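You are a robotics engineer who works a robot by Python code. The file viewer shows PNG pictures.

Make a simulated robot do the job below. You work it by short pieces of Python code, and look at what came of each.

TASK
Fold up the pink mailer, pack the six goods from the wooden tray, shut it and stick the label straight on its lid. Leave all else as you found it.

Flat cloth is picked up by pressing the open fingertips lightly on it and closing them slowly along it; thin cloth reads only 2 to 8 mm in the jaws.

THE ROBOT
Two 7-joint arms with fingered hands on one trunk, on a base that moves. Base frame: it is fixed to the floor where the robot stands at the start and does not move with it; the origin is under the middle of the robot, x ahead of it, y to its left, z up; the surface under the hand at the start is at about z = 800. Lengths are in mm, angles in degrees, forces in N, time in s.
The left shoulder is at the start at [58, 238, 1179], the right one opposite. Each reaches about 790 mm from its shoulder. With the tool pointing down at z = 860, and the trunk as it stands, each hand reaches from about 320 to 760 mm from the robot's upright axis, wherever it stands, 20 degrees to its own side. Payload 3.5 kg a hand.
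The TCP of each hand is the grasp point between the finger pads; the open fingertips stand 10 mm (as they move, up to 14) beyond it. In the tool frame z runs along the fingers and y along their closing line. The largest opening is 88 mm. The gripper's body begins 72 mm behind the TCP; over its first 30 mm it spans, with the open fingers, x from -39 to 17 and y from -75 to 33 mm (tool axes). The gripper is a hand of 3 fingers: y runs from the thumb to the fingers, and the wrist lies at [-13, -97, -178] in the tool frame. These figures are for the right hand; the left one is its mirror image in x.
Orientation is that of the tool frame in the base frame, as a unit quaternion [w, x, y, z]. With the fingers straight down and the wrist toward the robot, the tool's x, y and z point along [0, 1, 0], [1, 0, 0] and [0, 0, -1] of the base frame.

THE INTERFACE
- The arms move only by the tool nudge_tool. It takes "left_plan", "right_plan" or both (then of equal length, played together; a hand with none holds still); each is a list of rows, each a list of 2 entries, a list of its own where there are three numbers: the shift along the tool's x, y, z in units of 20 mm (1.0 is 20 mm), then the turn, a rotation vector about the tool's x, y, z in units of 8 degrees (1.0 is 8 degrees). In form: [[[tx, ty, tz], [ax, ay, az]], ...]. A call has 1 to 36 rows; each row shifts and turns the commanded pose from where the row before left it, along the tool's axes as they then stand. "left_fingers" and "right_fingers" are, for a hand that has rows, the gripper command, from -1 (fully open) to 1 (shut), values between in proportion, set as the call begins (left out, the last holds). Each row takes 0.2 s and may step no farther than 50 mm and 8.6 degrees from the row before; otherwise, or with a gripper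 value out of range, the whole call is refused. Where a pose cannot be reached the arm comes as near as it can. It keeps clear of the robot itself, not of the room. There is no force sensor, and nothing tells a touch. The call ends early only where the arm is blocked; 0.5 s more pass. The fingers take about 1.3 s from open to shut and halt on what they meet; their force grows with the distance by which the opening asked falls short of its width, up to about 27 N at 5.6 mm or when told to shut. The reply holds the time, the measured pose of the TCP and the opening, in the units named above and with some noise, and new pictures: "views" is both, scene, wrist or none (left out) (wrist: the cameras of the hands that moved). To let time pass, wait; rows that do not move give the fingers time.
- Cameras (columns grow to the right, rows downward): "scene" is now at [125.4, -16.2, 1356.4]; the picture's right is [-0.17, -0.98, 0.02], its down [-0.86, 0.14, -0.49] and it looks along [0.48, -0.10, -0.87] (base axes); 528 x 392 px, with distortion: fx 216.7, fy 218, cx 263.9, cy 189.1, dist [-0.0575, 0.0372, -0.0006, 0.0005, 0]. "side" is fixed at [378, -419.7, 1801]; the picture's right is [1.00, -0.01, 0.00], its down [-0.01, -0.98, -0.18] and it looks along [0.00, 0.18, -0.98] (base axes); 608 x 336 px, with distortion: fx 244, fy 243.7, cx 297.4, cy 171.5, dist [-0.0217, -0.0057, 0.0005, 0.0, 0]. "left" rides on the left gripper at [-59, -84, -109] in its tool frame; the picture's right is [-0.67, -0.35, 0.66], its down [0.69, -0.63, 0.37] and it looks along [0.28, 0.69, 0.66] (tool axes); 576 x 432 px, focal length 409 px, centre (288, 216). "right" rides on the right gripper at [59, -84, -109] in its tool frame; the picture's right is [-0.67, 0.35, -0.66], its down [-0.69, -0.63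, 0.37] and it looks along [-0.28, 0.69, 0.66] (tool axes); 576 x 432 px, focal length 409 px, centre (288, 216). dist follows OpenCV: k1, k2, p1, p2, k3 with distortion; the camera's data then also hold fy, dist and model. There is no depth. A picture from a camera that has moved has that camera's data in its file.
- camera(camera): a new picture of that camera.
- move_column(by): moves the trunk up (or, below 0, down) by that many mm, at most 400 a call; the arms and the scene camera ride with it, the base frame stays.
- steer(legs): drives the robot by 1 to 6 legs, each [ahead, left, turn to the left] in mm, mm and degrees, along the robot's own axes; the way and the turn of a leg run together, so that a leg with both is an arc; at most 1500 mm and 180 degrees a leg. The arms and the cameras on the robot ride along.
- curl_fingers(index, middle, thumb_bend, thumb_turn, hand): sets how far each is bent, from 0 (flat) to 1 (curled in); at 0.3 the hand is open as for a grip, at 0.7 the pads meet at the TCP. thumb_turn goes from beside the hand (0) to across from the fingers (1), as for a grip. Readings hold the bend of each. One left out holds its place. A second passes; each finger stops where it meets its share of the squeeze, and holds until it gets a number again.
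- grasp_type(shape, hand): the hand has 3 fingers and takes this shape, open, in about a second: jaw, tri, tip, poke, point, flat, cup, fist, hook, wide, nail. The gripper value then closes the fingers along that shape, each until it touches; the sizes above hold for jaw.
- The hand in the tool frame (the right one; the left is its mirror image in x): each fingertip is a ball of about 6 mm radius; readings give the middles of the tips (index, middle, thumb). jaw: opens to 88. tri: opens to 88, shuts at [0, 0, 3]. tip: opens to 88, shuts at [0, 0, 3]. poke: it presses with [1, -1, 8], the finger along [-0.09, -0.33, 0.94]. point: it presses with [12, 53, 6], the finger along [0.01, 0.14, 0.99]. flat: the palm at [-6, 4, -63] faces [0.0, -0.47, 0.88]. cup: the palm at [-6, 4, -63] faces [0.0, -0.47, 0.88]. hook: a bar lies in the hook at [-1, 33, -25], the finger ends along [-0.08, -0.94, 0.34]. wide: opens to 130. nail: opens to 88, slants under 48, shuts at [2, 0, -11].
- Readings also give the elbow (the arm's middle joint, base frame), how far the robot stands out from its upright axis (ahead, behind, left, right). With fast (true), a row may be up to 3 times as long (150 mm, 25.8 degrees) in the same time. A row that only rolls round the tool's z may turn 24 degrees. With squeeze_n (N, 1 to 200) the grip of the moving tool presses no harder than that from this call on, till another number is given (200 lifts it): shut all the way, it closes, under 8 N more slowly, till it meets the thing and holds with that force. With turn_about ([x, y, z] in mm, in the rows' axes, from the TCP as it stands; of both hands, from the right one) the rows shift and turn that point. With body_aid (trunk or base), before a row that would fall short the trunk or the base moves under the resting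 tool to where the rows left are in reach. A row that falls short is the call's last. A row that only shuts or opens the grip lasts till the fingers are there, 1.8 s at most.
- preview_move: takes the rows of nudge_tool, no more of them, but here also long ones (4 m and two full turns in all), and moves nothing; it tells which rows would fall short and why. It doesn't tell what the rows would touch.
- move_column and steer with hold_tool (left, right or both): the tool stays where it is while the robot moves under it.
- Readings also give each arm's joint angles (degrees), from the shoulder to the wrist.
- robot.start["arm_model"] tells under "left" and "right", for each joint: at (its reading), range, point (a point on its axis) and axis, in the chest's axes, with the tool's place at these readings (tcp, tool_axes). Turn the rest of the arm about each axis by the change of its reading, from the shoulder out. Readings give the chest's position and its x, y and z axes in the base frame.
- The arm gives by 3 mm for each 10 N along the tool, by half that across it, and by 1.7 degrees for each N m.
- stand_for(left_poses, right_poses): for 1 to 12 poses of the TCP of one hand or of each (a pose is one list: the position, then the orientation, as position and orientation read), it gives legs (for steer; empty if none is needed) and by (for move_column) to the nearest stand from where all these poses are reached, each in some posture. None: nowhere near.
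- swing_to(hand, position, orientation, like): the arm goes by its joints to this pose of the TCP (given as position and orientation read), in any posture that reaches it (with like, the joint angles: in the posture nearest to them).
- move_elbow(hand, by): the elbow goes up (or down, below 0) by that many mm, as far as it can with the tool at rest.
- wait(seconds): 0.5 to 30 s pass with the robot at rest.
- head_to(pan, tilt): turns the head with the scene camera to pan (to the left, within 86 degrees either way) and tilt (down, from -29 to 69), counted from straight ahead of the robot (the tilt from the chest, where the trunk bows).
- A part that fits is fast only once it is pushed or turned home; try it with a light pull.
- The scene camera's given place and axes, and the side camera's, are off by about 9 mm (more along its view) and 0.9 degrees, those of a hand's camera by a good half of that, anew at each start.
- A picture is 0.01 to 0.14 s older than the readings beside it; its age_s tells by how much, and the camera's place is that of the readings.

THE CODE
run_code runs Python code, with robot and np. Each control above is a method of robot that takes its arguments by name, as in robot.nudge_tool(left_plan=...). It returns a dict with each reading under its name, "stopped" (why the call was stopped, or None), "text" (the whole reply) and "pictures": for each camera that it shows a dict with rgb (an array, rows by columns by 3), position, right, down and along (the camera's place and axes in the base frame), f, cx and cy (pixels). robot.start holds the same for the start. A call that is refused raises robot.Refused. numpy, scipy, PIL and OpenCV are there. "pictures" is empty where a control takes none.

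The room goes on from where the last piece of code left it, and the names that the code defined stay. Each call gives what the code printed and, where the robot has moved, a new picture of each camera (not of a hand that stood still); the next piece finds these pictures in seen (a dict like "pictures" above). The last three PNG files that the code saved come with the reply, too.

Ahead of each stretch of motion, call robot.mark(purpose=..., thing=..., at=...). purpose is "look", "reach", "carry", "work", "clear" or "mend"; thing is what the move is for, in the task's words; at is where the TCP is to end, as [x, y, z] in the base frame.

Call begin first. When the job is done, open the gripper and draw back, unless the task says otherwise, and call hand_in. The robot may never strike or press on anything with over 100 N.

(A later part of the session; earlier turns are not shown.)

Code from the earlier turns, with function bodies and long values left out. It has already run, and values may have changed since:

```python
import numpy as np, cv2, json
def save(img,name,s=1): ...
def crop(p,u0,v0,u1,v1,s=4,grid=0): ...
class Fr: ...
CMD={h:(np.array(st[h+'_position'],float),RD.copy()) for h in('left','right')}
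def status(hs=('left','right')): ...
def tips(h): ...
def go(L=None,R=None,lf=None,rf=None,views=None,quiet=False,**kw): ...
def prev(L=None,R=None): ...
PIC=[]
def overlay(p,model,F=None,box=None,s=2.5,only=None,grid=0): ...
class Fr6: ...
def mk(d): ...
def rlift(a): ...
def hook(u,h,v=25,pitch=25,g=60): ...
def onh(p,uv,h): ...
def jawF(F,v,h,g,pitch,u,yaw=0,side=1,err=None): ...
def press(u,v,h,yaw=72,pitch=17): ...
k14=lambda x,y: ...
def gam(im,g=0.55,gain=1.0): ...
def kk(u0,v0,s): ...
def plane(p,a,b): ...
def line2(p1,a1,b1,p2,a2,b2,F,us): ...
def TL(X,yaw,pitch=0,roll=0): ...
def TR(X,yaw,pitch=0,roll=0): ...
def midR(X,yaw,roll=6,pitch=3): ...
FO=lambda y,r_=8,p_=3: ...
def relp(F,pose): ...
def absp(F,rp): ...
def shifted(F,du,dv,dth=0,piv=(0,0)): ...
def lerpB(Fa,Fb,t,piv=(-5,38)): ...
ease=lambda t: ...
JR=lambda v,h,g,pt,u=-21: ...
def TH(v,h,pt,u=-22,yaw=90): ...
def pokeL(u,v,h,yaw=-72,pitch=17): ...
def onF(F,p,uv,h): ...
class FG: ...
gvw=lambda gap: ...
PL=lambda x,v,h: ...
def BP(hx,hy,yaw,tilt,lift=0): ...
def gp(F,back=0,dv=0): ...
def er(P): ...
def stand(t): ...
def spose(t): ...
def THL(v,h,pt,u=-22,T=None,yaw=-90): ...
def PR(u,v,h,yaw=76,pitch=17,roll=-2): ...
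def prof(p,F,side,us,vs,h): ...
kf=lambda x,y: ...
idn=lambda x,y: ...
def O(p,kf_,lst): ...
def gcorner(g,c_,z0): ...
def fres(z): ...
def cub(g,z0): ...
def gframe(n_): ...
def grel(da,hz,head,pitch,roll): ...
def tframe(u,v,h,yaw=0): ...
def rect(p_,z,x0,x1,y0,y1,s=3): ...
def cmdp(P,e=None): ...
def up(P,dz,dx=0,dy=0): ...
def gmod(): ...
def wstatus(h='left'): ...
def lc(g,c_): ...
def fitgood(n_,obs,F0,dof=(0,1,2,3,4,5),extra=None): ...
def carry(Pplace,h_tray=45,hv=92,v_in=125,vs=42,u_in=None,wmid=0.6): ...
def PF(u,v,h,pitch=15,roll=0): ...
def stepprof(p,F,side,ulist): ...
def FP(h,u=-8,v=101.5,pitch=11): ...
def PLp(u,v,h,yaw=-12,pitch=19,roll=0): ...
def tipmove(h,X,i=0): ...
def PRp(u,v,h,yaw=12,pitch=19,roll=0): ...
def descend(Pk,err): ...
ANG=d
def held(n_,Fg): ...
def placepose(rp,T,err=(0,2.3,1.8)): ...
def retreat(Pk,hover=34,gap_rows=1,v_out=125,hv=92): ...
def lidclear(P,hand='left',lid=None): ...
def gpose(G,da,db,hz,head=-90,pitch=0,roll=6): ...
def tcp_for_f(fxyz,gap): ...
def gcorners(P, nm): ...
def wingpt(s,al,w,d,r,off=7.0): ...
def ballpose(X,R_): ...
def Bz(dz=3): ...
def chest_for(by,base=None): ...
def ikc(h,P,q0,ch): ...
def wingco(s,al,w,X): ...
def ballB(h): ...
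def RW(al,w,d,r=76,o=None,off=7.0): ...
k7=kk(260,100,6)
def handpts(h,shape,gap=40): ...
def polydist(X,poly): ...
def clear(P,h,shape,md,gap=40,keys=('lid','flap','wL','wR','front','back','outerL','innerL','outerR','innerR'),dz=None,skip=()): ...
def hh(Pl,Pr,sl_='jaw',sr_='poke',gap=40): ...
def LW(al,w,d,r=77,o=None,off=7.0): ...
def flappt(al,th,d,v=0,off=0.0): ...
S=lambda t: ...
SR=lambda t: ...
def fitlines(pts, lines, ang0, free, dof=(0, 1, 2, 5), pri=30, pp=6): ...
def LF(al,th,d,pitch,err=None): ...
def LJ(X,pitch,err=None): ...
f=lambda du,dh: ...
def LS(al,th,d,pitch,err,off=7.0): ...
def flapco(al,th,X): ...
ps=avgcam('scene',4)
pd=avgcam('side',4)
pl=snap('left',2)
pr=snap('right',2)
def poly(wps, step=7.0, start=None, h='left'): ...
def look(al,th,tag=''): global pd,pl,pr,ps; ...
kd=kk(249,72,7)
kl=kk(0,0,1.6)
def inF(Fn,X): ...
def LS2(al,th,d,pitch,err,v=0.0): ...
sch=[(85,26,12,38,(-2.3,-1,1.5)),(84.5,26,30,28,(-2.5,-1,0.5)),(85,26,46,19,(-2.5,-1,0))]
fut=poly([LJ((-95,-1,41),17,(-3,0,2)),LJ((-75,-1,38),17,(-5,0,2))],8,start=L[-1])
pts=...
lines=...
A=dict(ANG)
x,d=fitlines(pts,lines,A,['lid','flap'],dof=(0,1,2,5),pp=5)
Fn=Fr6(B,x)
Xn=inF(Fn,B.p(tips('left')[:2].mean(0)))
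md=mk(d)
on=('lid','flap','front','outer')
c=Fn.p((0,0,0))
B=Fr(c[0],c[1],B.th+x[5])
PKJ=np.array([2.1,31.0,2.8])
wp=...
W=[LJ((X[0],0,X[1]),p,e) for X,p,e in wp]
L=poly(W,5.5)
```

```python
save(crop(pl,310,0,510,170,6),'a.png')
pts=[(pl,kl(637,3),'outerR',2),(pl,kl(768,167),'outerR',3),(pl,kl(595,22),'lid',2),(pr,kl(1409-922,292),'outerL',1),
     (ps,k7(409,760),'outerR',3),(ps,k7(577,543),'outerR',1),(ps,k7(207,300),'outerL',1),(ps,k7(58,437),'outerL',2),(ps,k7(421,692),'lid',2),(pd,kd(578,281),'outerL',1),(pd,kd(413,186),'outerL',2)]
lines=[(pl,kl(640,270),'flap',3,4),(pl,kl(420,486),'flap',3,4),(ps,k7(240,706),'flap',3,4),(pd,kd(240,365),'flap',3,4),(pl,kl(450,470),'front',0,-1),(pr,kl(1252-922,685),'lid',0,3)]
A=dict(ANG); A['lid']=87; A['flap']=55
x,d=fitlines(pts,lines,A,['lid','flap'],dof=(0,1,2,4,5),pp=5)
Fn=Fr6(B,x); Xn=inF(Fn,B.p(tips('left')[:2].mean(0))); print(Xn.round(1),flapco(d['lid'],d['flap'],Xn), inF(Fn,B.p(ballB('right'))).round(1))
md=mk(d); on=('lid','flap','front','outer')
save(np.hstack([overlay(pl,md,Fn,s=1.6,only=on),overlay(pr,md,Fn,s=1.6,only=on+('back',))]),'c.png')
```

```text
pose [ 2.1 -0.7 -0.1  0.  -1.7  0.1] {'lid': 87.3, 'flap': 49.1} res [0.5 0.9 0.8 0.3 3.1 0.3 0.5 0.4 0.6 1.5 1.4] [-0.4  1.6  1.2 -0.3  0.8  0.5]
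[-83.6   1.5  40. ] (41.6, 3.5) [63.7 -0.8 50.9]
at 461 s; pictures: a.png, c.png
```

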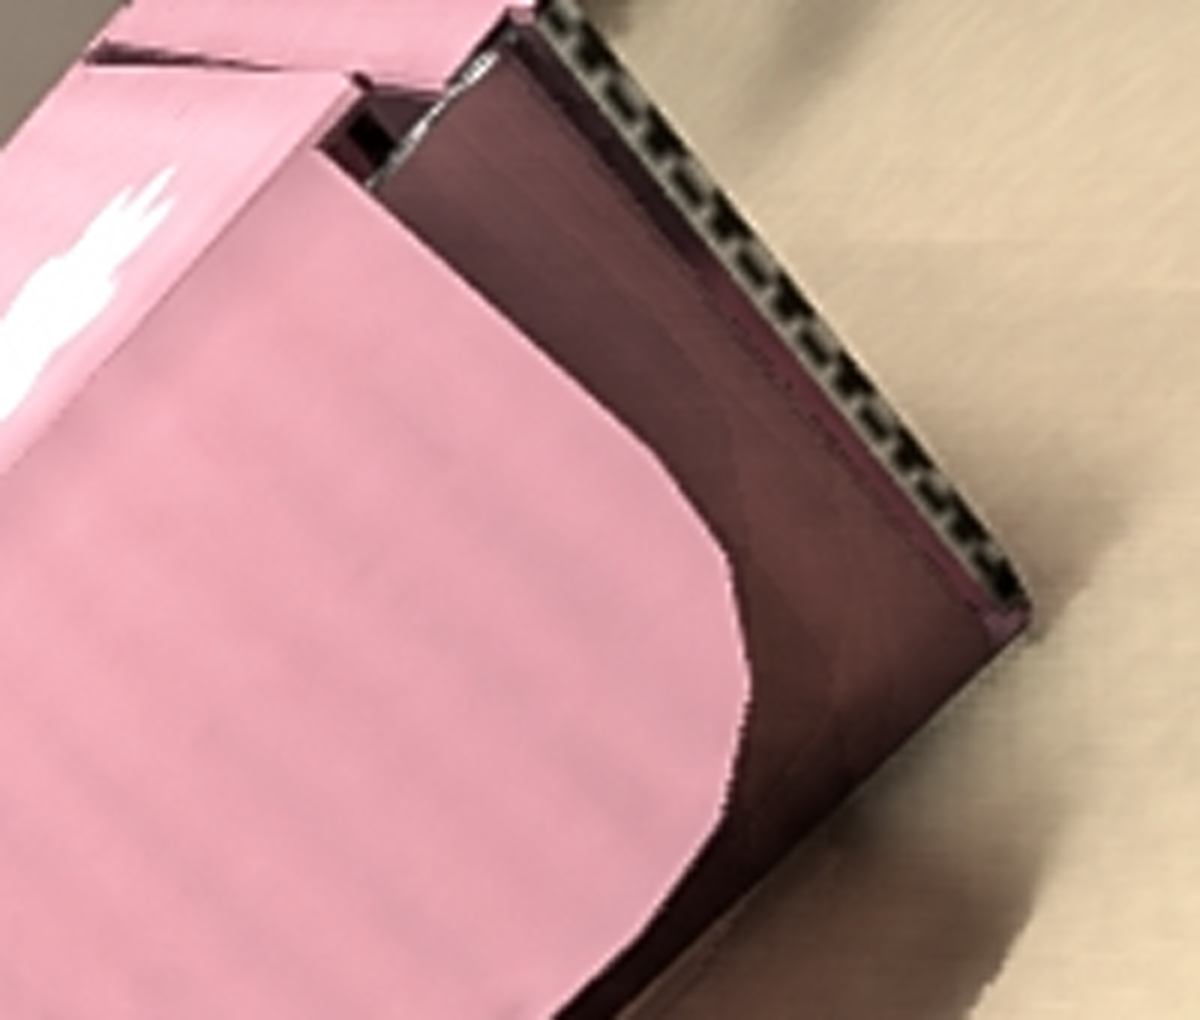

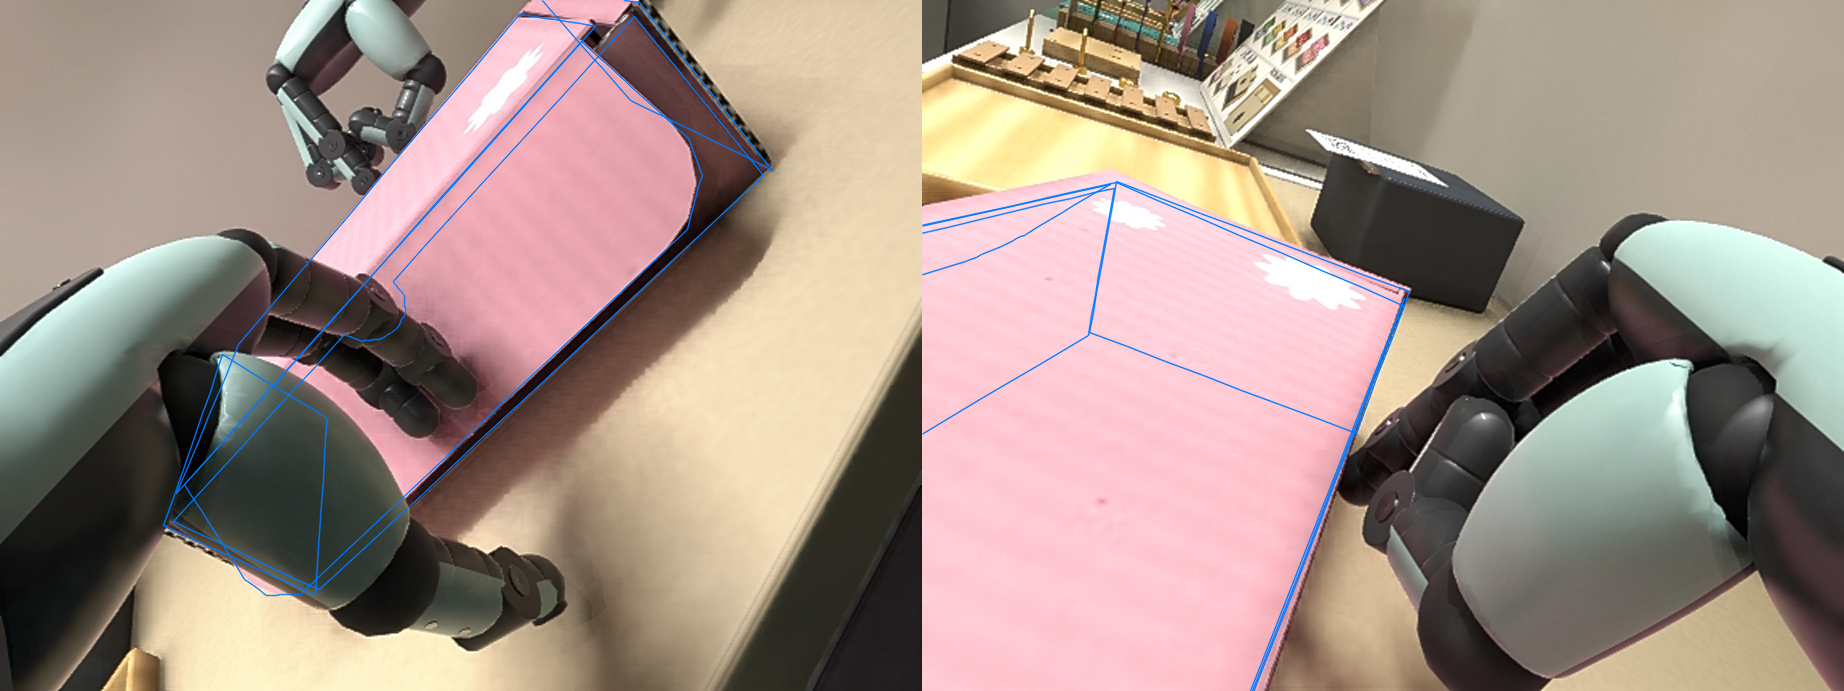

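```python
W=[LJ((-68.5,0,34.3),20,(0,0,0)),LJ((-63.5,0,35.5),21.5,(0,0,0))]; L=poly(W,3.8); print(len(L))
robot.mark(purpose='work',thing='mailer tuck flap',at=L[-1][0].round().tolist())
go(L); status(['right'])
look(84,68)
```

```text
3
t 462.4
left B [-99.   -3.1  30.3] err [-5.7 -1.   3.6] aerr [-0.  -0.1  0.2] gap 45.7 bend [0.52, 0.52, 0.48, 1.0] q [14.3, 38.5, -55.5, 127.2, 1.2, -69.4, 76.4] elb [150.3, 379.0, 951.0]
   tips(B) [[-73.5, -7.6, 38.1], [-74.2, 6.4, 36.4], [-127.4, -2.7, 15.5]] tool [[-4.6, 26.6, 2.2], [9.4, 25.4, 3.5], [0.5, -31.8, 3.3]]
right B [70.7 -4.1 55.4] err [7.5 1.1 0. ] aerr [-0.4 -0.3 -0.4] gap 0.1 bend [0.68, 0.93, 1.0, 1.0] q [53.2, 19.6, -42.0, 49.1, 135.2, -68.7, -39.4] elb [192.3, -327.8, 1020.6]
   tips(B) [[67.6, 1.2, 54.1], [95.2, -23.0, 82.1], [81.7, -20.7, 83.4]] tool [[1.6, 3.9, 4.6], [-6.9, -3.9, -40.1], [5.3, -2.6, -33.9]]
ball [-73.8  -0.6  37.2] flapco (42.6, 2.2)
at 462 s; pictures: scene, right, left, side, a.png, b.png, c.png
```

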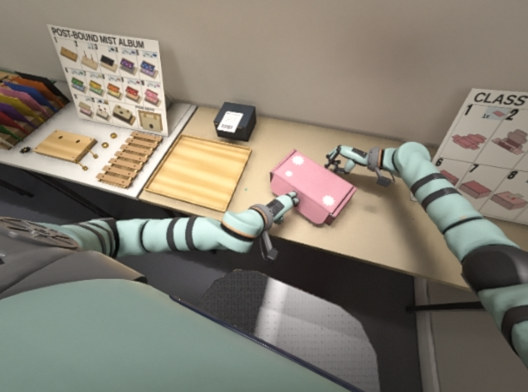

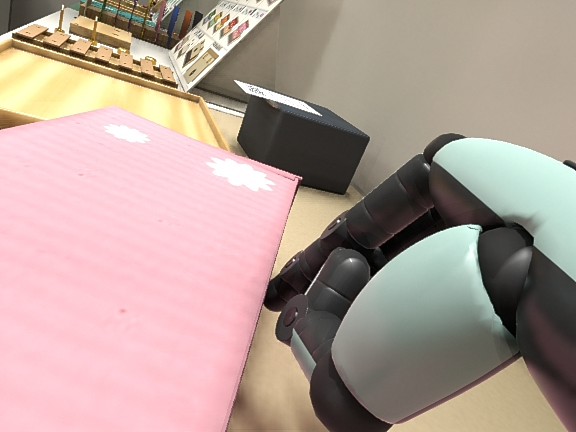

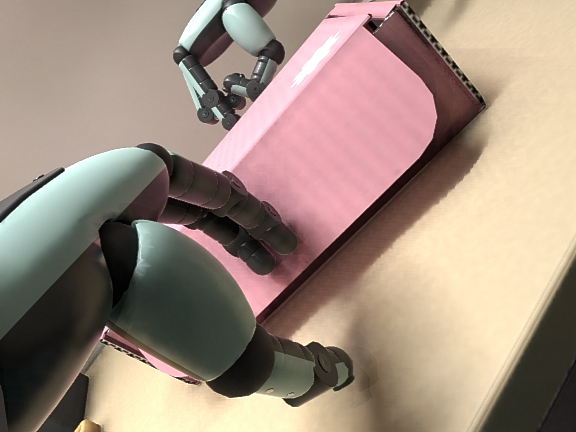

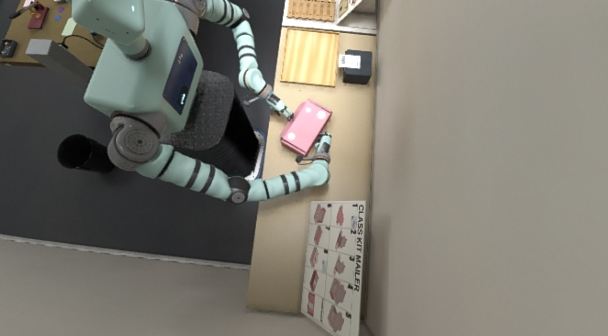

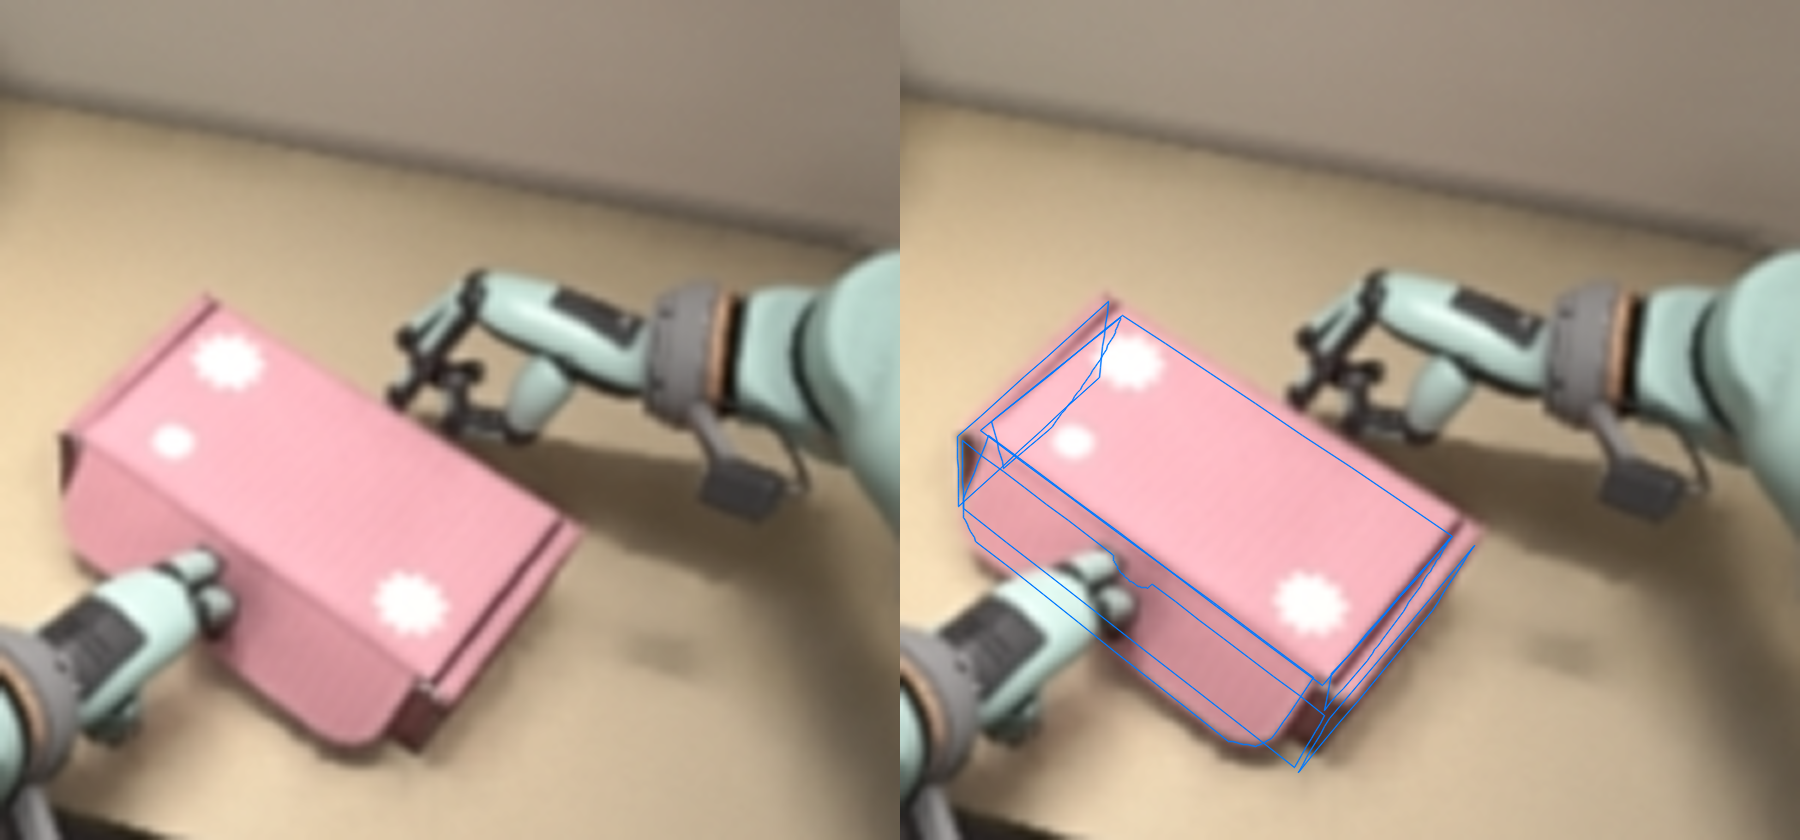

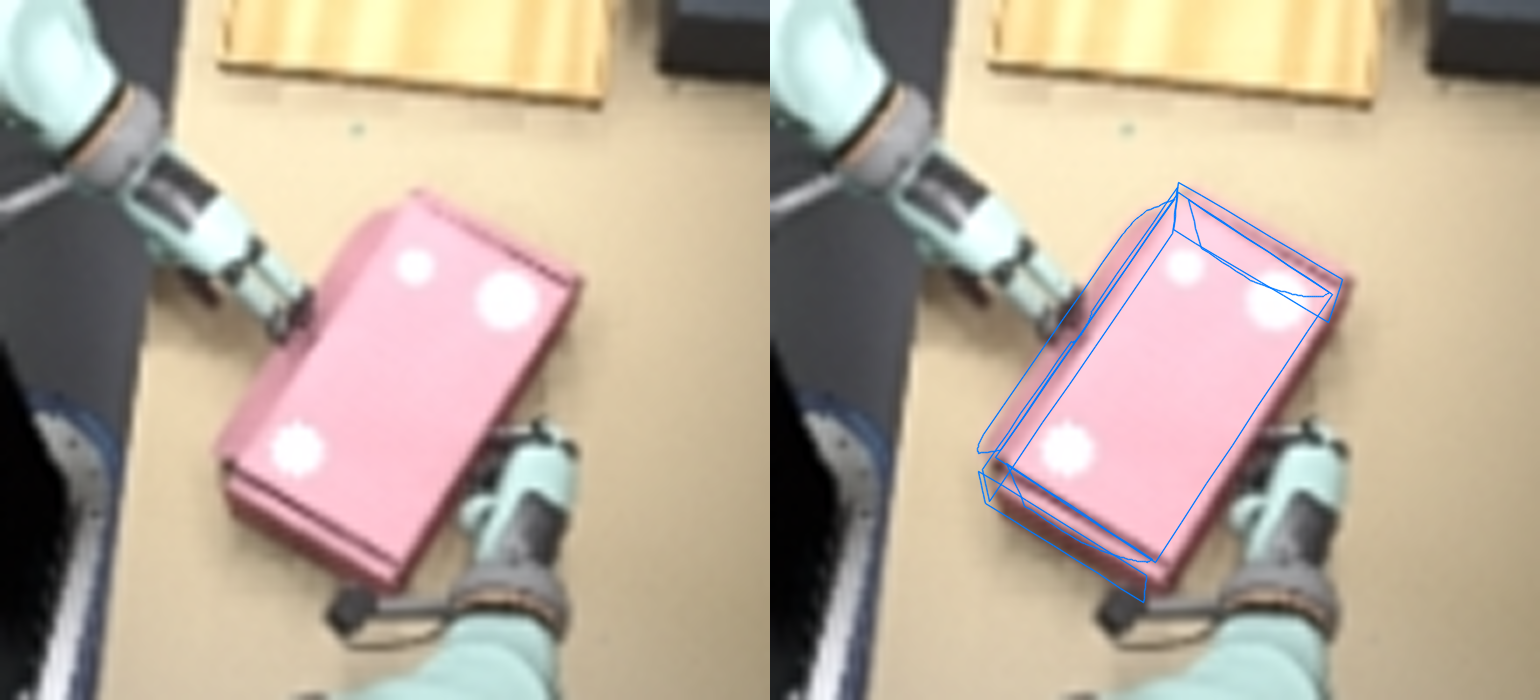

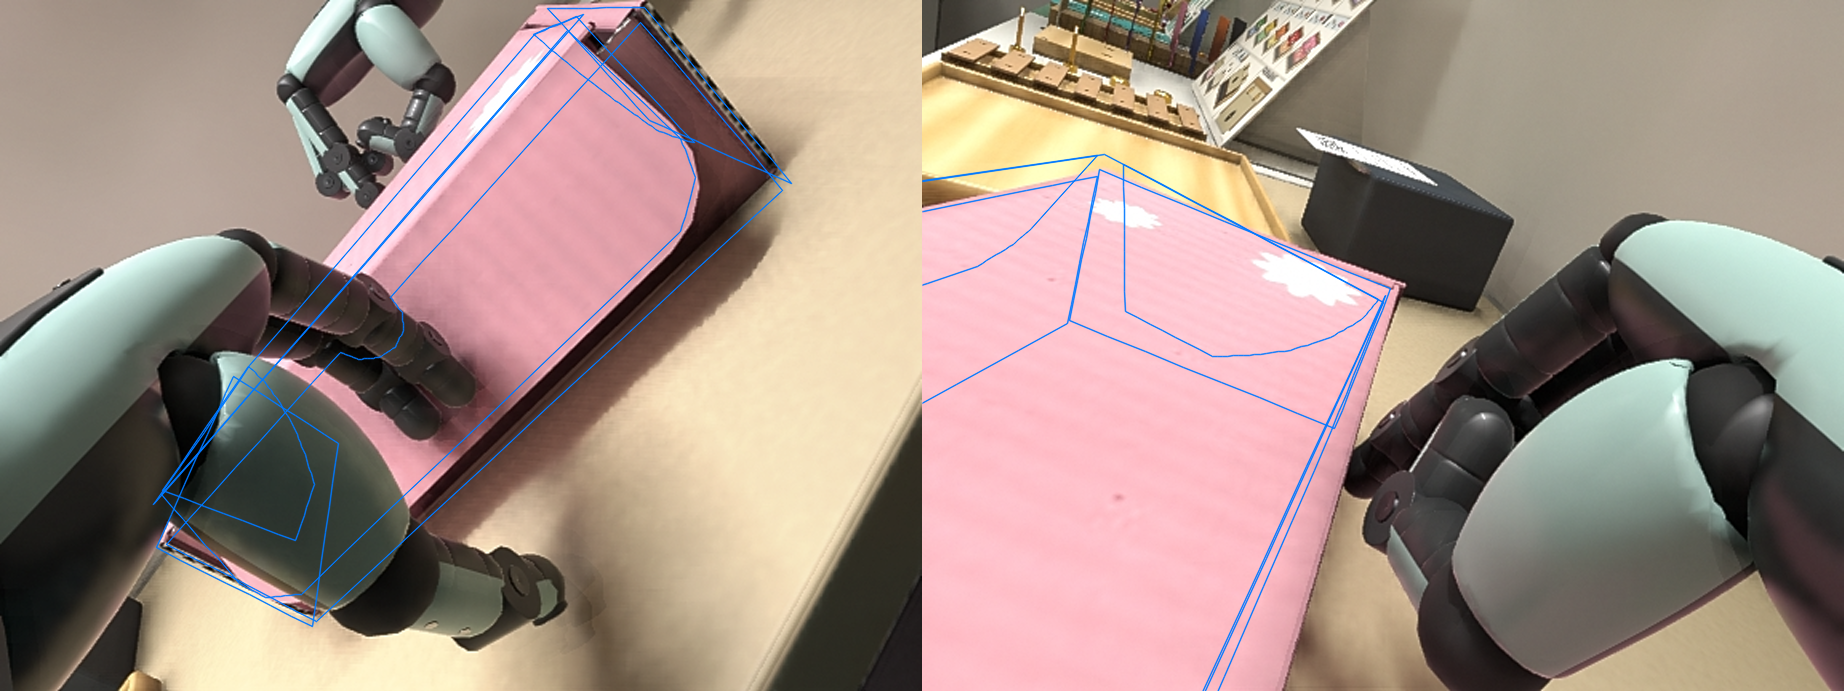

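```python
save(crop(pl,310,0,510,170,6),'a.png')
pts=[(pl,kl(640,8),'outerR',2),(pl,kl(774,170),'outerR',3),(pl,kl(594,27),'lid',2),(pr,kl(1402-922,287),'outerL',1),(pl,kl(166,540),'outerL',2),(pl,kl(316,613),'outerL',3),
     (ps,k7(417,751),'outerR',3),(ps,k7(585,533),'outerR',1),(ps,k7(209,294),'outerL',1),(ps,k7(62,433),'outerL',2),(ps,k7(428,684),'lid',2),(pd,kd(583,279),'outerL',1),(pd,kd(417,189),'outerL',2)]
lines=[(pl,kl(640,277),'flap',3,4),(pl,kl(425,487),'flap',3,4),(ps,k7(250,692),'flap',3,4),(pd,kd(250,370),'flap',3,4),(pl,kl(450,482),'front',0,-1),(pr,kl(1277-922,685),'back',0,3)]
A=dict(ANG); A['lid']=87; A['flap']=55
x,d=fitlines(pts,lines[:-1],A,['lid','flap'],dof=(0,1,2,4,5),pp=8)
Fn=Fr6(B,x); Xn=inF(Fn,B.p(tips('left')[:2].mean(0))); print(Xn.round(1),flapco(d['lid'],d['flap'],Xn), inF(Fn,B.p(ballB('right'))).round(1))
md=mk(d); on=('lid','flap','front','outer')
save(np.hstack([overlay(pl,md,Fn,s=1.6,only=on),overlay(pr,md,Fn,s=1.6,only=on+('back',))]),'c.png')
save(crop(pr,200,180,420,432,4),'b.png')
```

```text
pose [ 8.3  0.1  0.6  0.  -1.8  1.3] {'lid': 87.1, 'flap': 50.0} res [0.5 1.1 0.8 0.4 0.7 0.5 2.  1.4 0.7 0.5 1.1 0.8 1.1] [ 0.   0.3  0.7 -0.2 -0.4]
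[-80.9   1.2  39.2] (40.5, 1.3) [60.9 -0.3 51.7]
at 462 s; pictures: a.png, c.png, b.png
```

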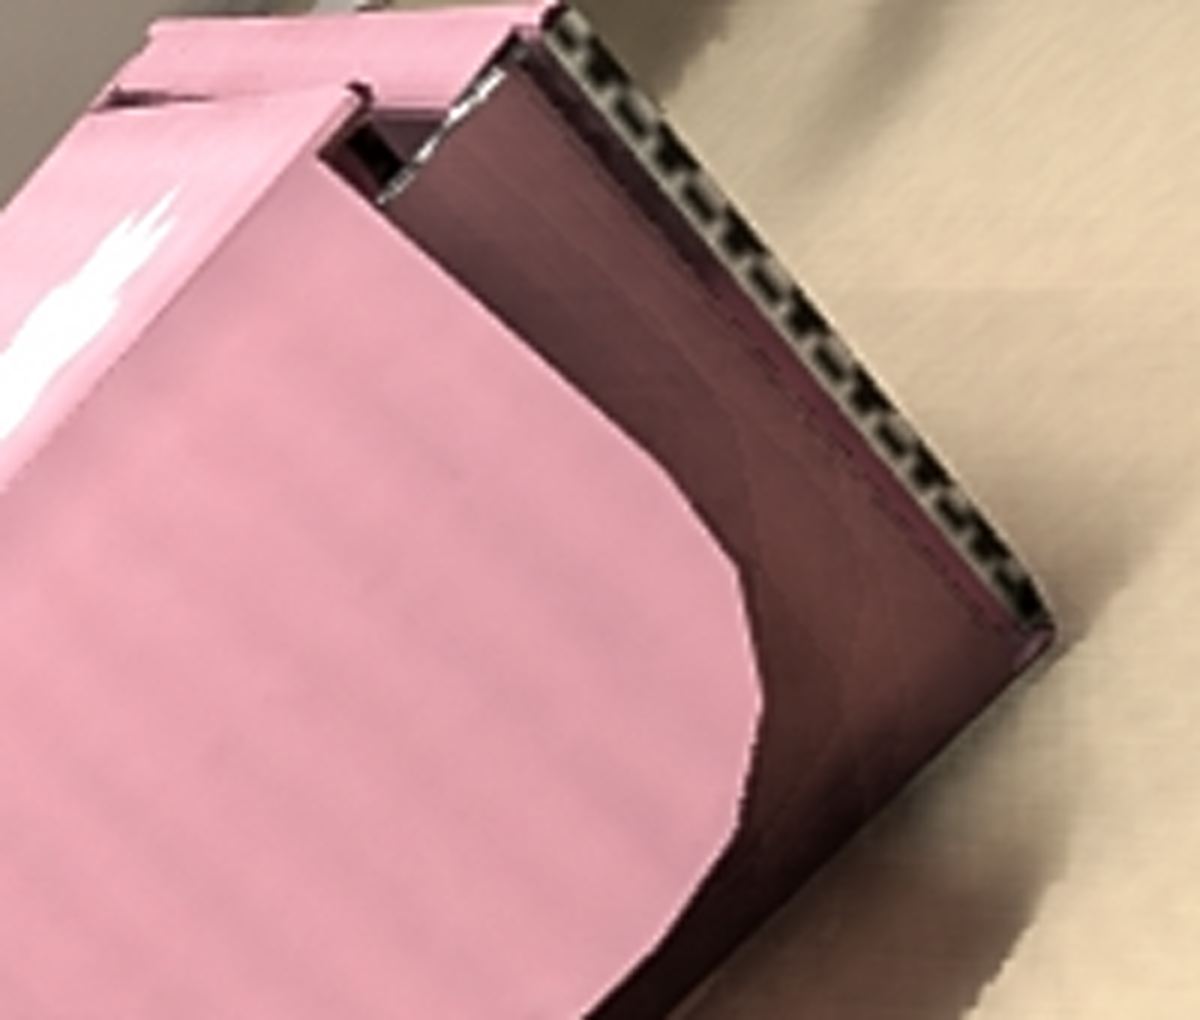

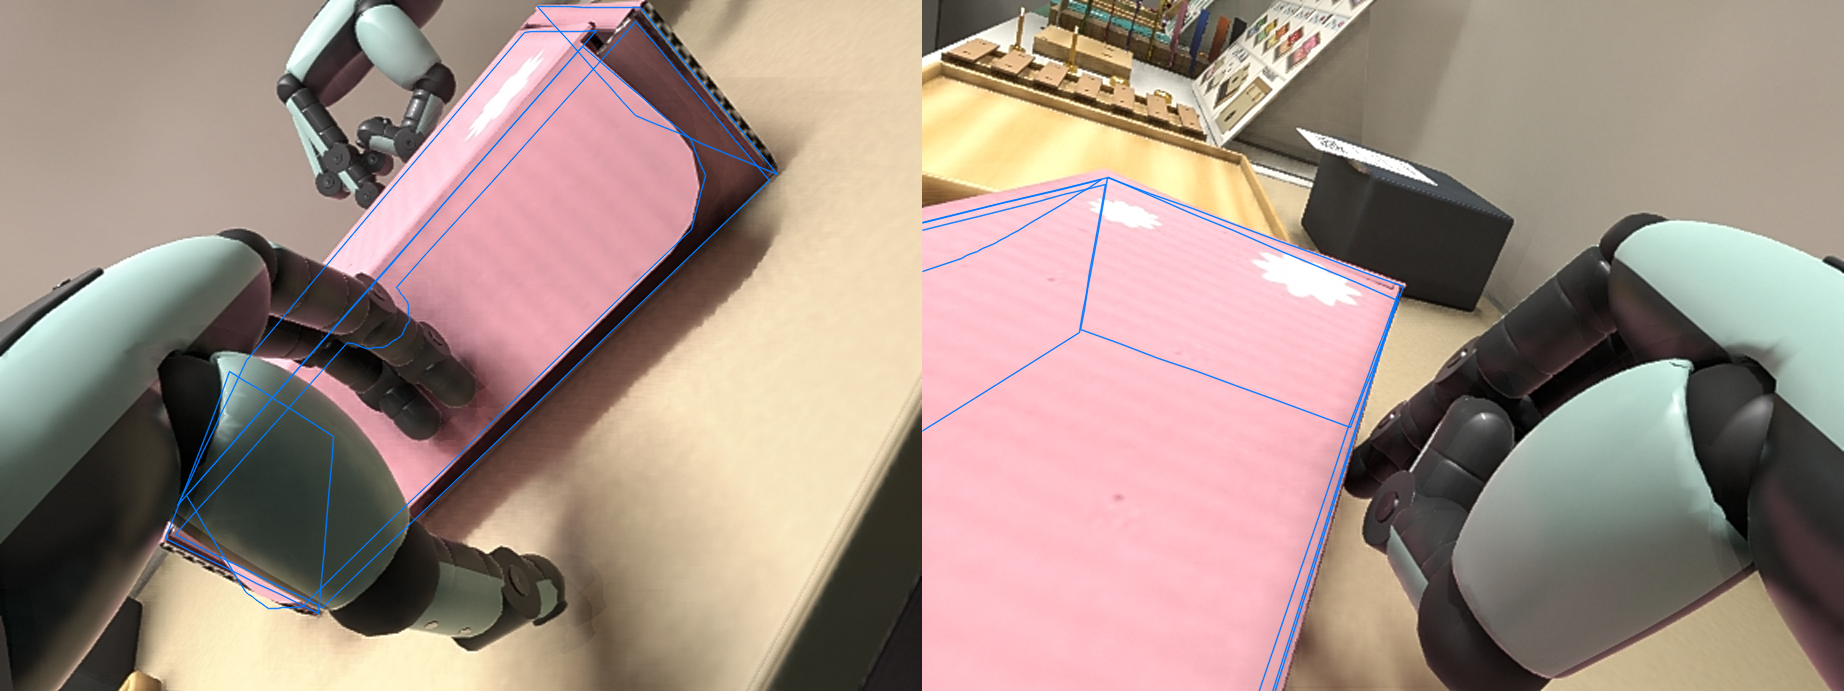

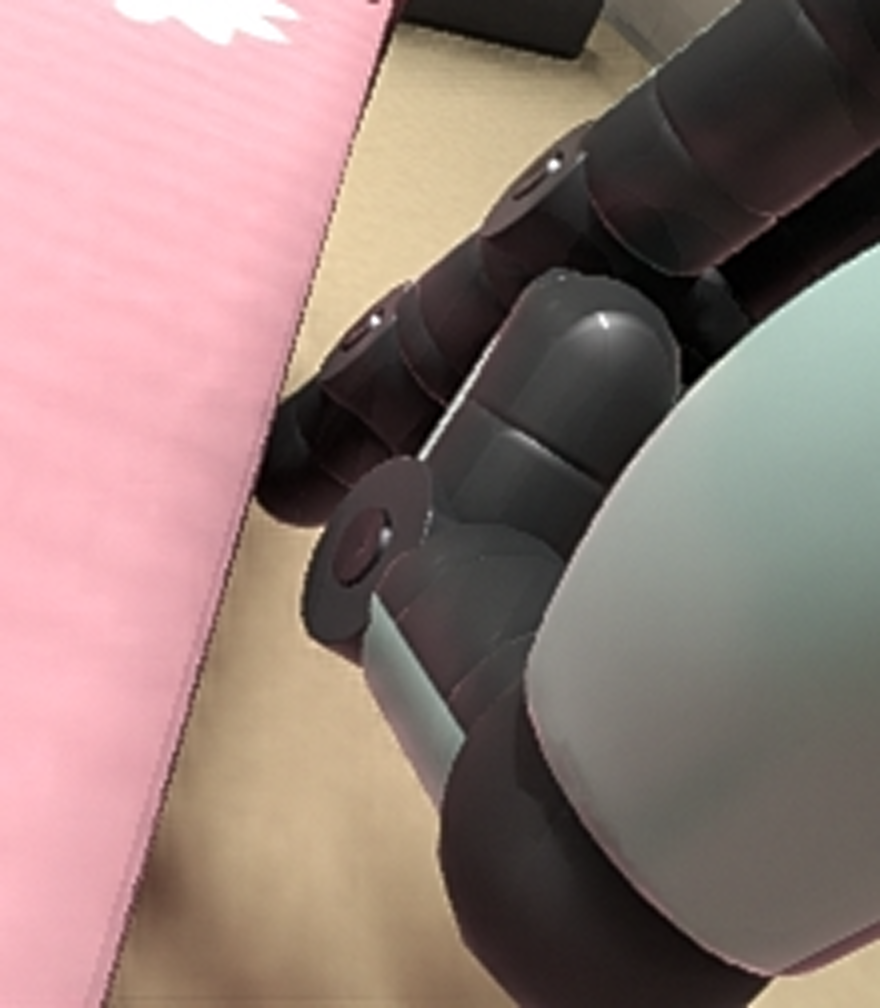

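```python
W=[LJ((-64,0,45),25,(0,0,0))]; L=poly(W,3.3); print(len(L))
robot.mark(purpose='work',thing='mailer tuck flap',at=L[-1][0].round().tolist())
go(L); status(['right'])
look(82,70)
```

```text
3
t 463.5
left B [-99.9  -1.2  38.8] err [-6.7  0.9  4.4] aerr [ 0.1 -0.4  0.4] gap 53.6 bend [0.44, 0.43, 0.47, 1.0] q [13.1, 39.3, -56.0, 128.0, -4.9, -66.9, 78.3] elb [142.7, 381.1, 952.1]
   tips(B) [[-66.6, -7.0, 51.1], [-66.8, 8.1, 51.4], [-127.7, -0.4, 22.7]] tool [[-6.1, 35.3, 3.2], [9.0, 35.4, 2.9], [0.9, -32.0, 2.6]]
right B [71.4 -3.1 55.6] err [8.2 2.  0.2] aerr [-0.4 -0.3 -0.4] gap 0.1 bend [0.7, 0.93, 1.0, 1.0] q [53.2, 19.8, -42.0, 49.4, 135.1, -68.5, -39.2] elb [192.3, -327.8, 1020.6]
   tips(B) [[68.5, -1.8, 54.9], [95.9, -22.1, 82.3], [82.4, -19.8, 83.6]] tool [[2.1, 0.6, 2.5], [-6.9, -3.9, -40.1], [5.3, -2.6, -33.9]]
ball [-66.7   0.5  51.2] flapco (30.5, 1.1)
at 464 s; pictures: scene, left, side, a.png, b.png, c.png
```

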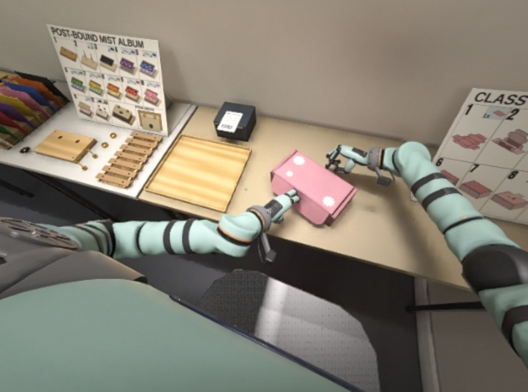

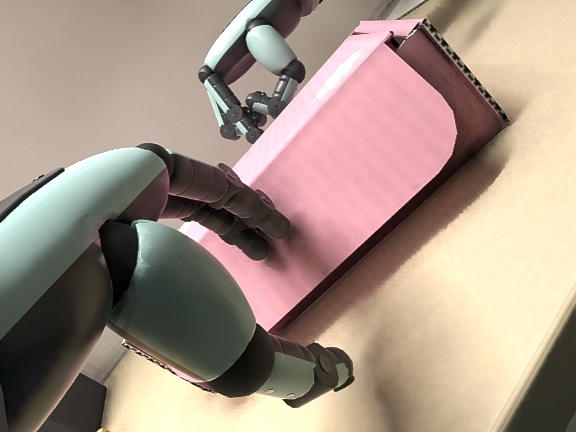

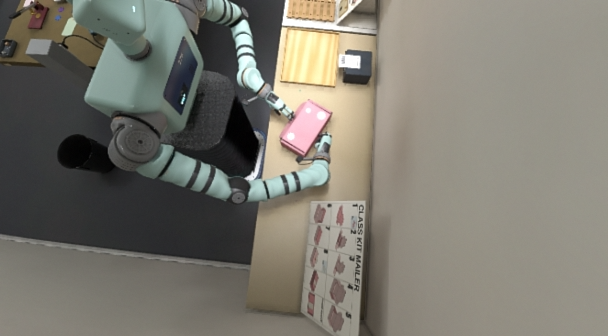

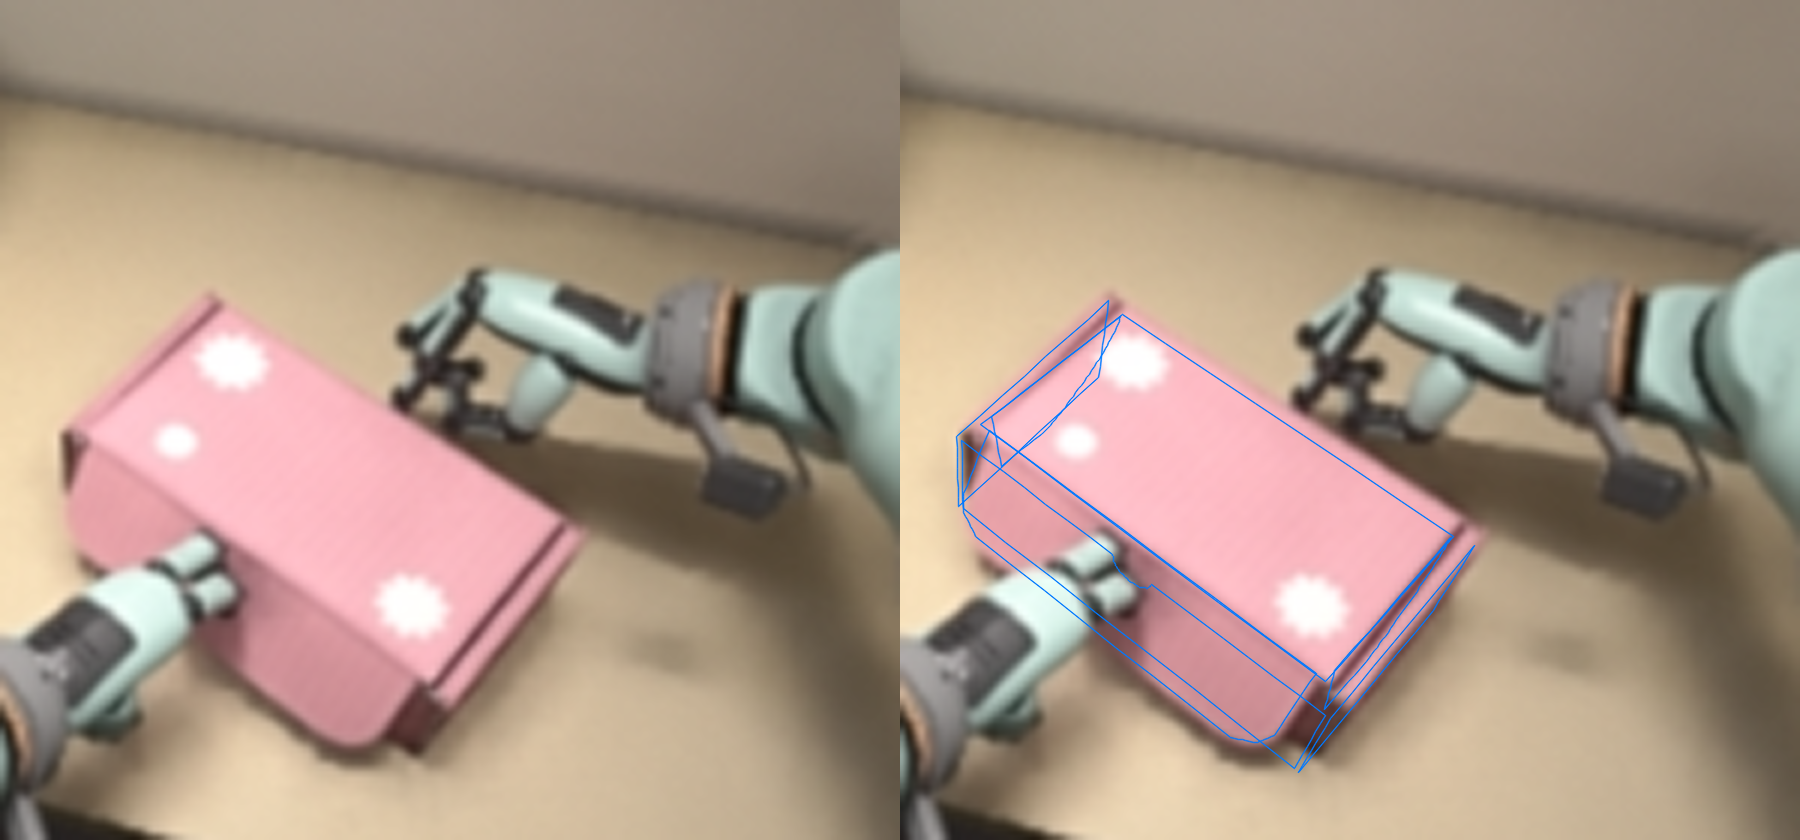

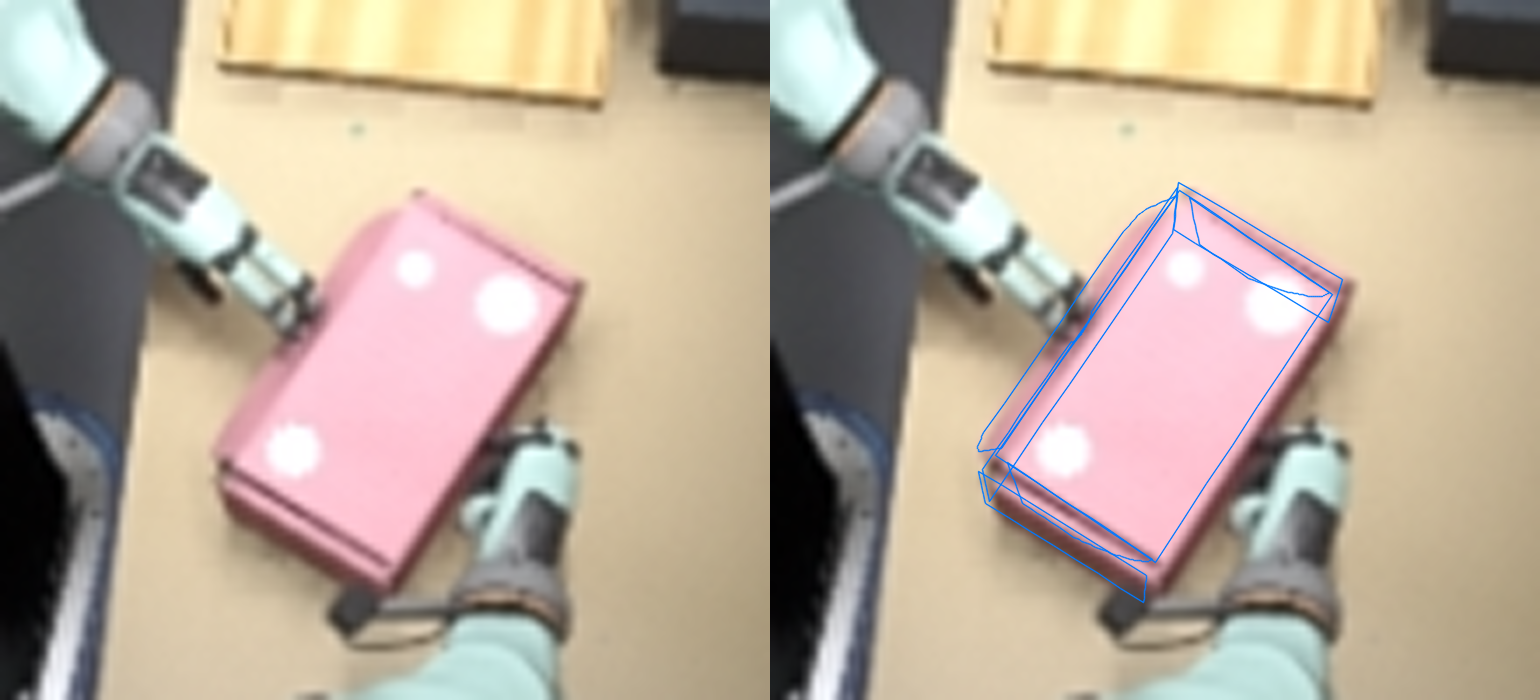

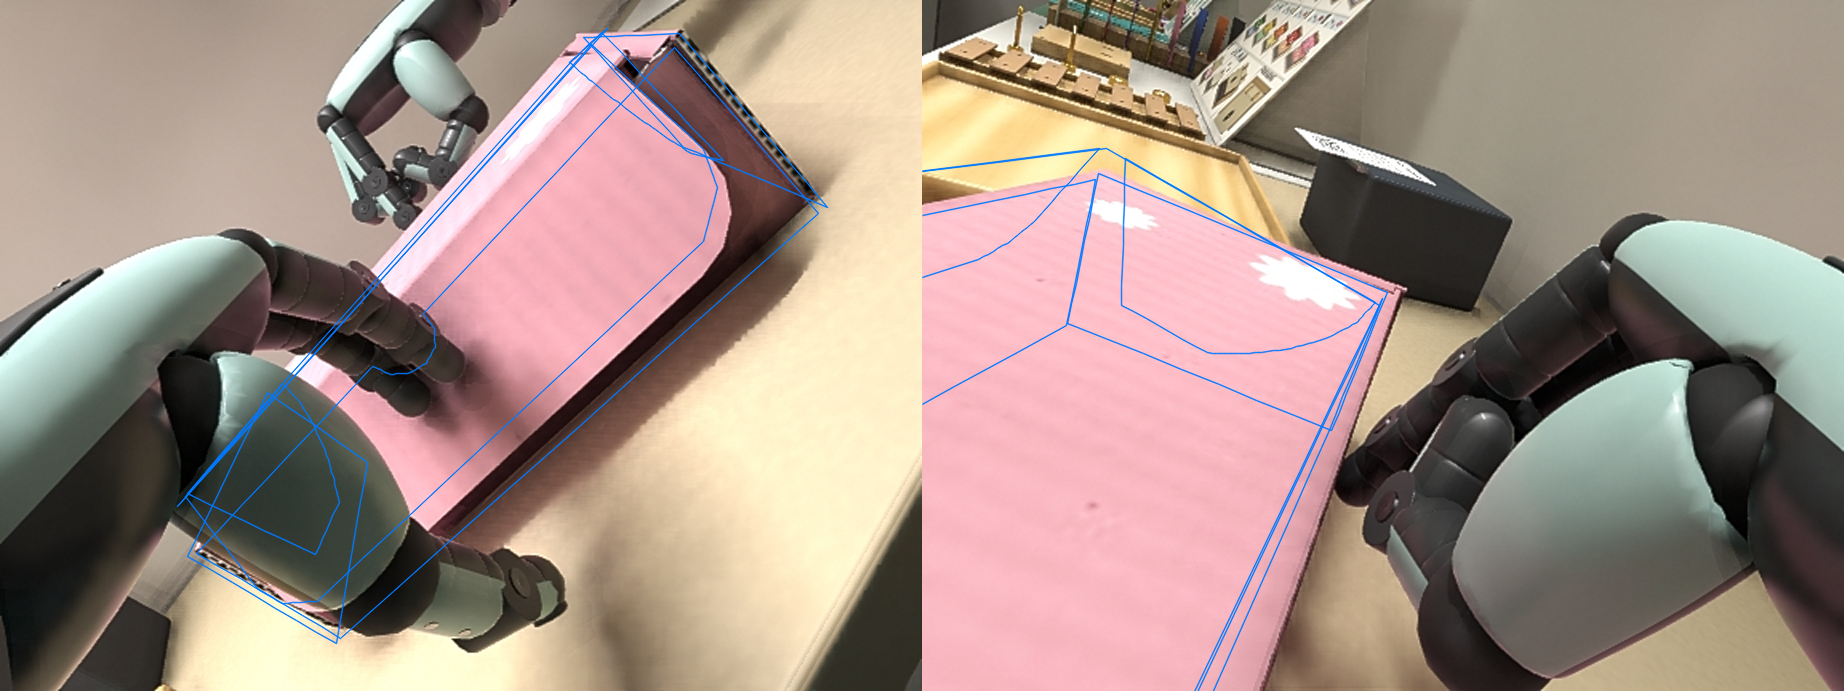

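```python
for i in range(-12,0):
    p=PIC[i]; print(i,p['hand'],p['tips'].round(1).tolist())
pl0=[p for p in PIC if p['hand']=='left'][-4]
print(pl0['tips'])
save(gam(crop(pl0,130,120,320,290,7),0.55) if 'gam' in globals() else crop(pl0,130,120,320,290,7),'a.png')
```

```text
-12 left [[-5.6, 28.2, 3.8], [9.2, 30.2, 3.4], [-0.1, -32.1, 1.4]]
-11 right [[2.0, -1.6, 2.2], [-6.9, -3.9, -40.1], [5.6, -2.8, -34.1]]
-10 left [[-5.1, 32.9, 3.2], [9.1, 32.0, 2.8], [-0.1, -32.1, 1.4]]
-9 right [[1.5, 2.7, 3.2], [-6.9, -3.9, -40.1], [5.6, -2.8, -34.1]]
-8 left [[-5.2, 31.4, 3.0], [9.4, 30.6, 2.6], [-0.1, -32.1, 1.4]]
-7 right [[1.9, 0.1, 2.7], [-6.9, -3.9, -40.1], [5.3, -2.6, -33.9]]
-6 left [[-4.6, 26.6, 2.2], [8.7, 26.9, 3.3], [0.5, -31.8, 3.3]]
-5 right [[2.0, 0.4, 3.2], [-6.9, -3.9, -40.1], [5.3, -2.6, -33.9]]
-4 left [[-4.6, 26.6, 2.2], [9.4, 25.4, 3.5], [0.5, -31.8, 3.3]]
-3 right [[1.6, 3.9, 4.6], [-6.9, -3.9, -40.1], [5.3, -2.6, -33.9]]
-2 left [[-6.1, 35.3, 3.2], [9.0, 35.4, 2.9], [0.9, -32.0, 2.6]]
-1 right [[2.1, 0.6, 2.5], [-6.9, -3.9, -40.1], [5.3, -2.6, -33.9]]
[[ -5.2  31.4   3. ]
 [  9.4  30.6   2.6]
 [ -0.1 -32.1   1.4]]
at 464 s; pictures: a.png
```

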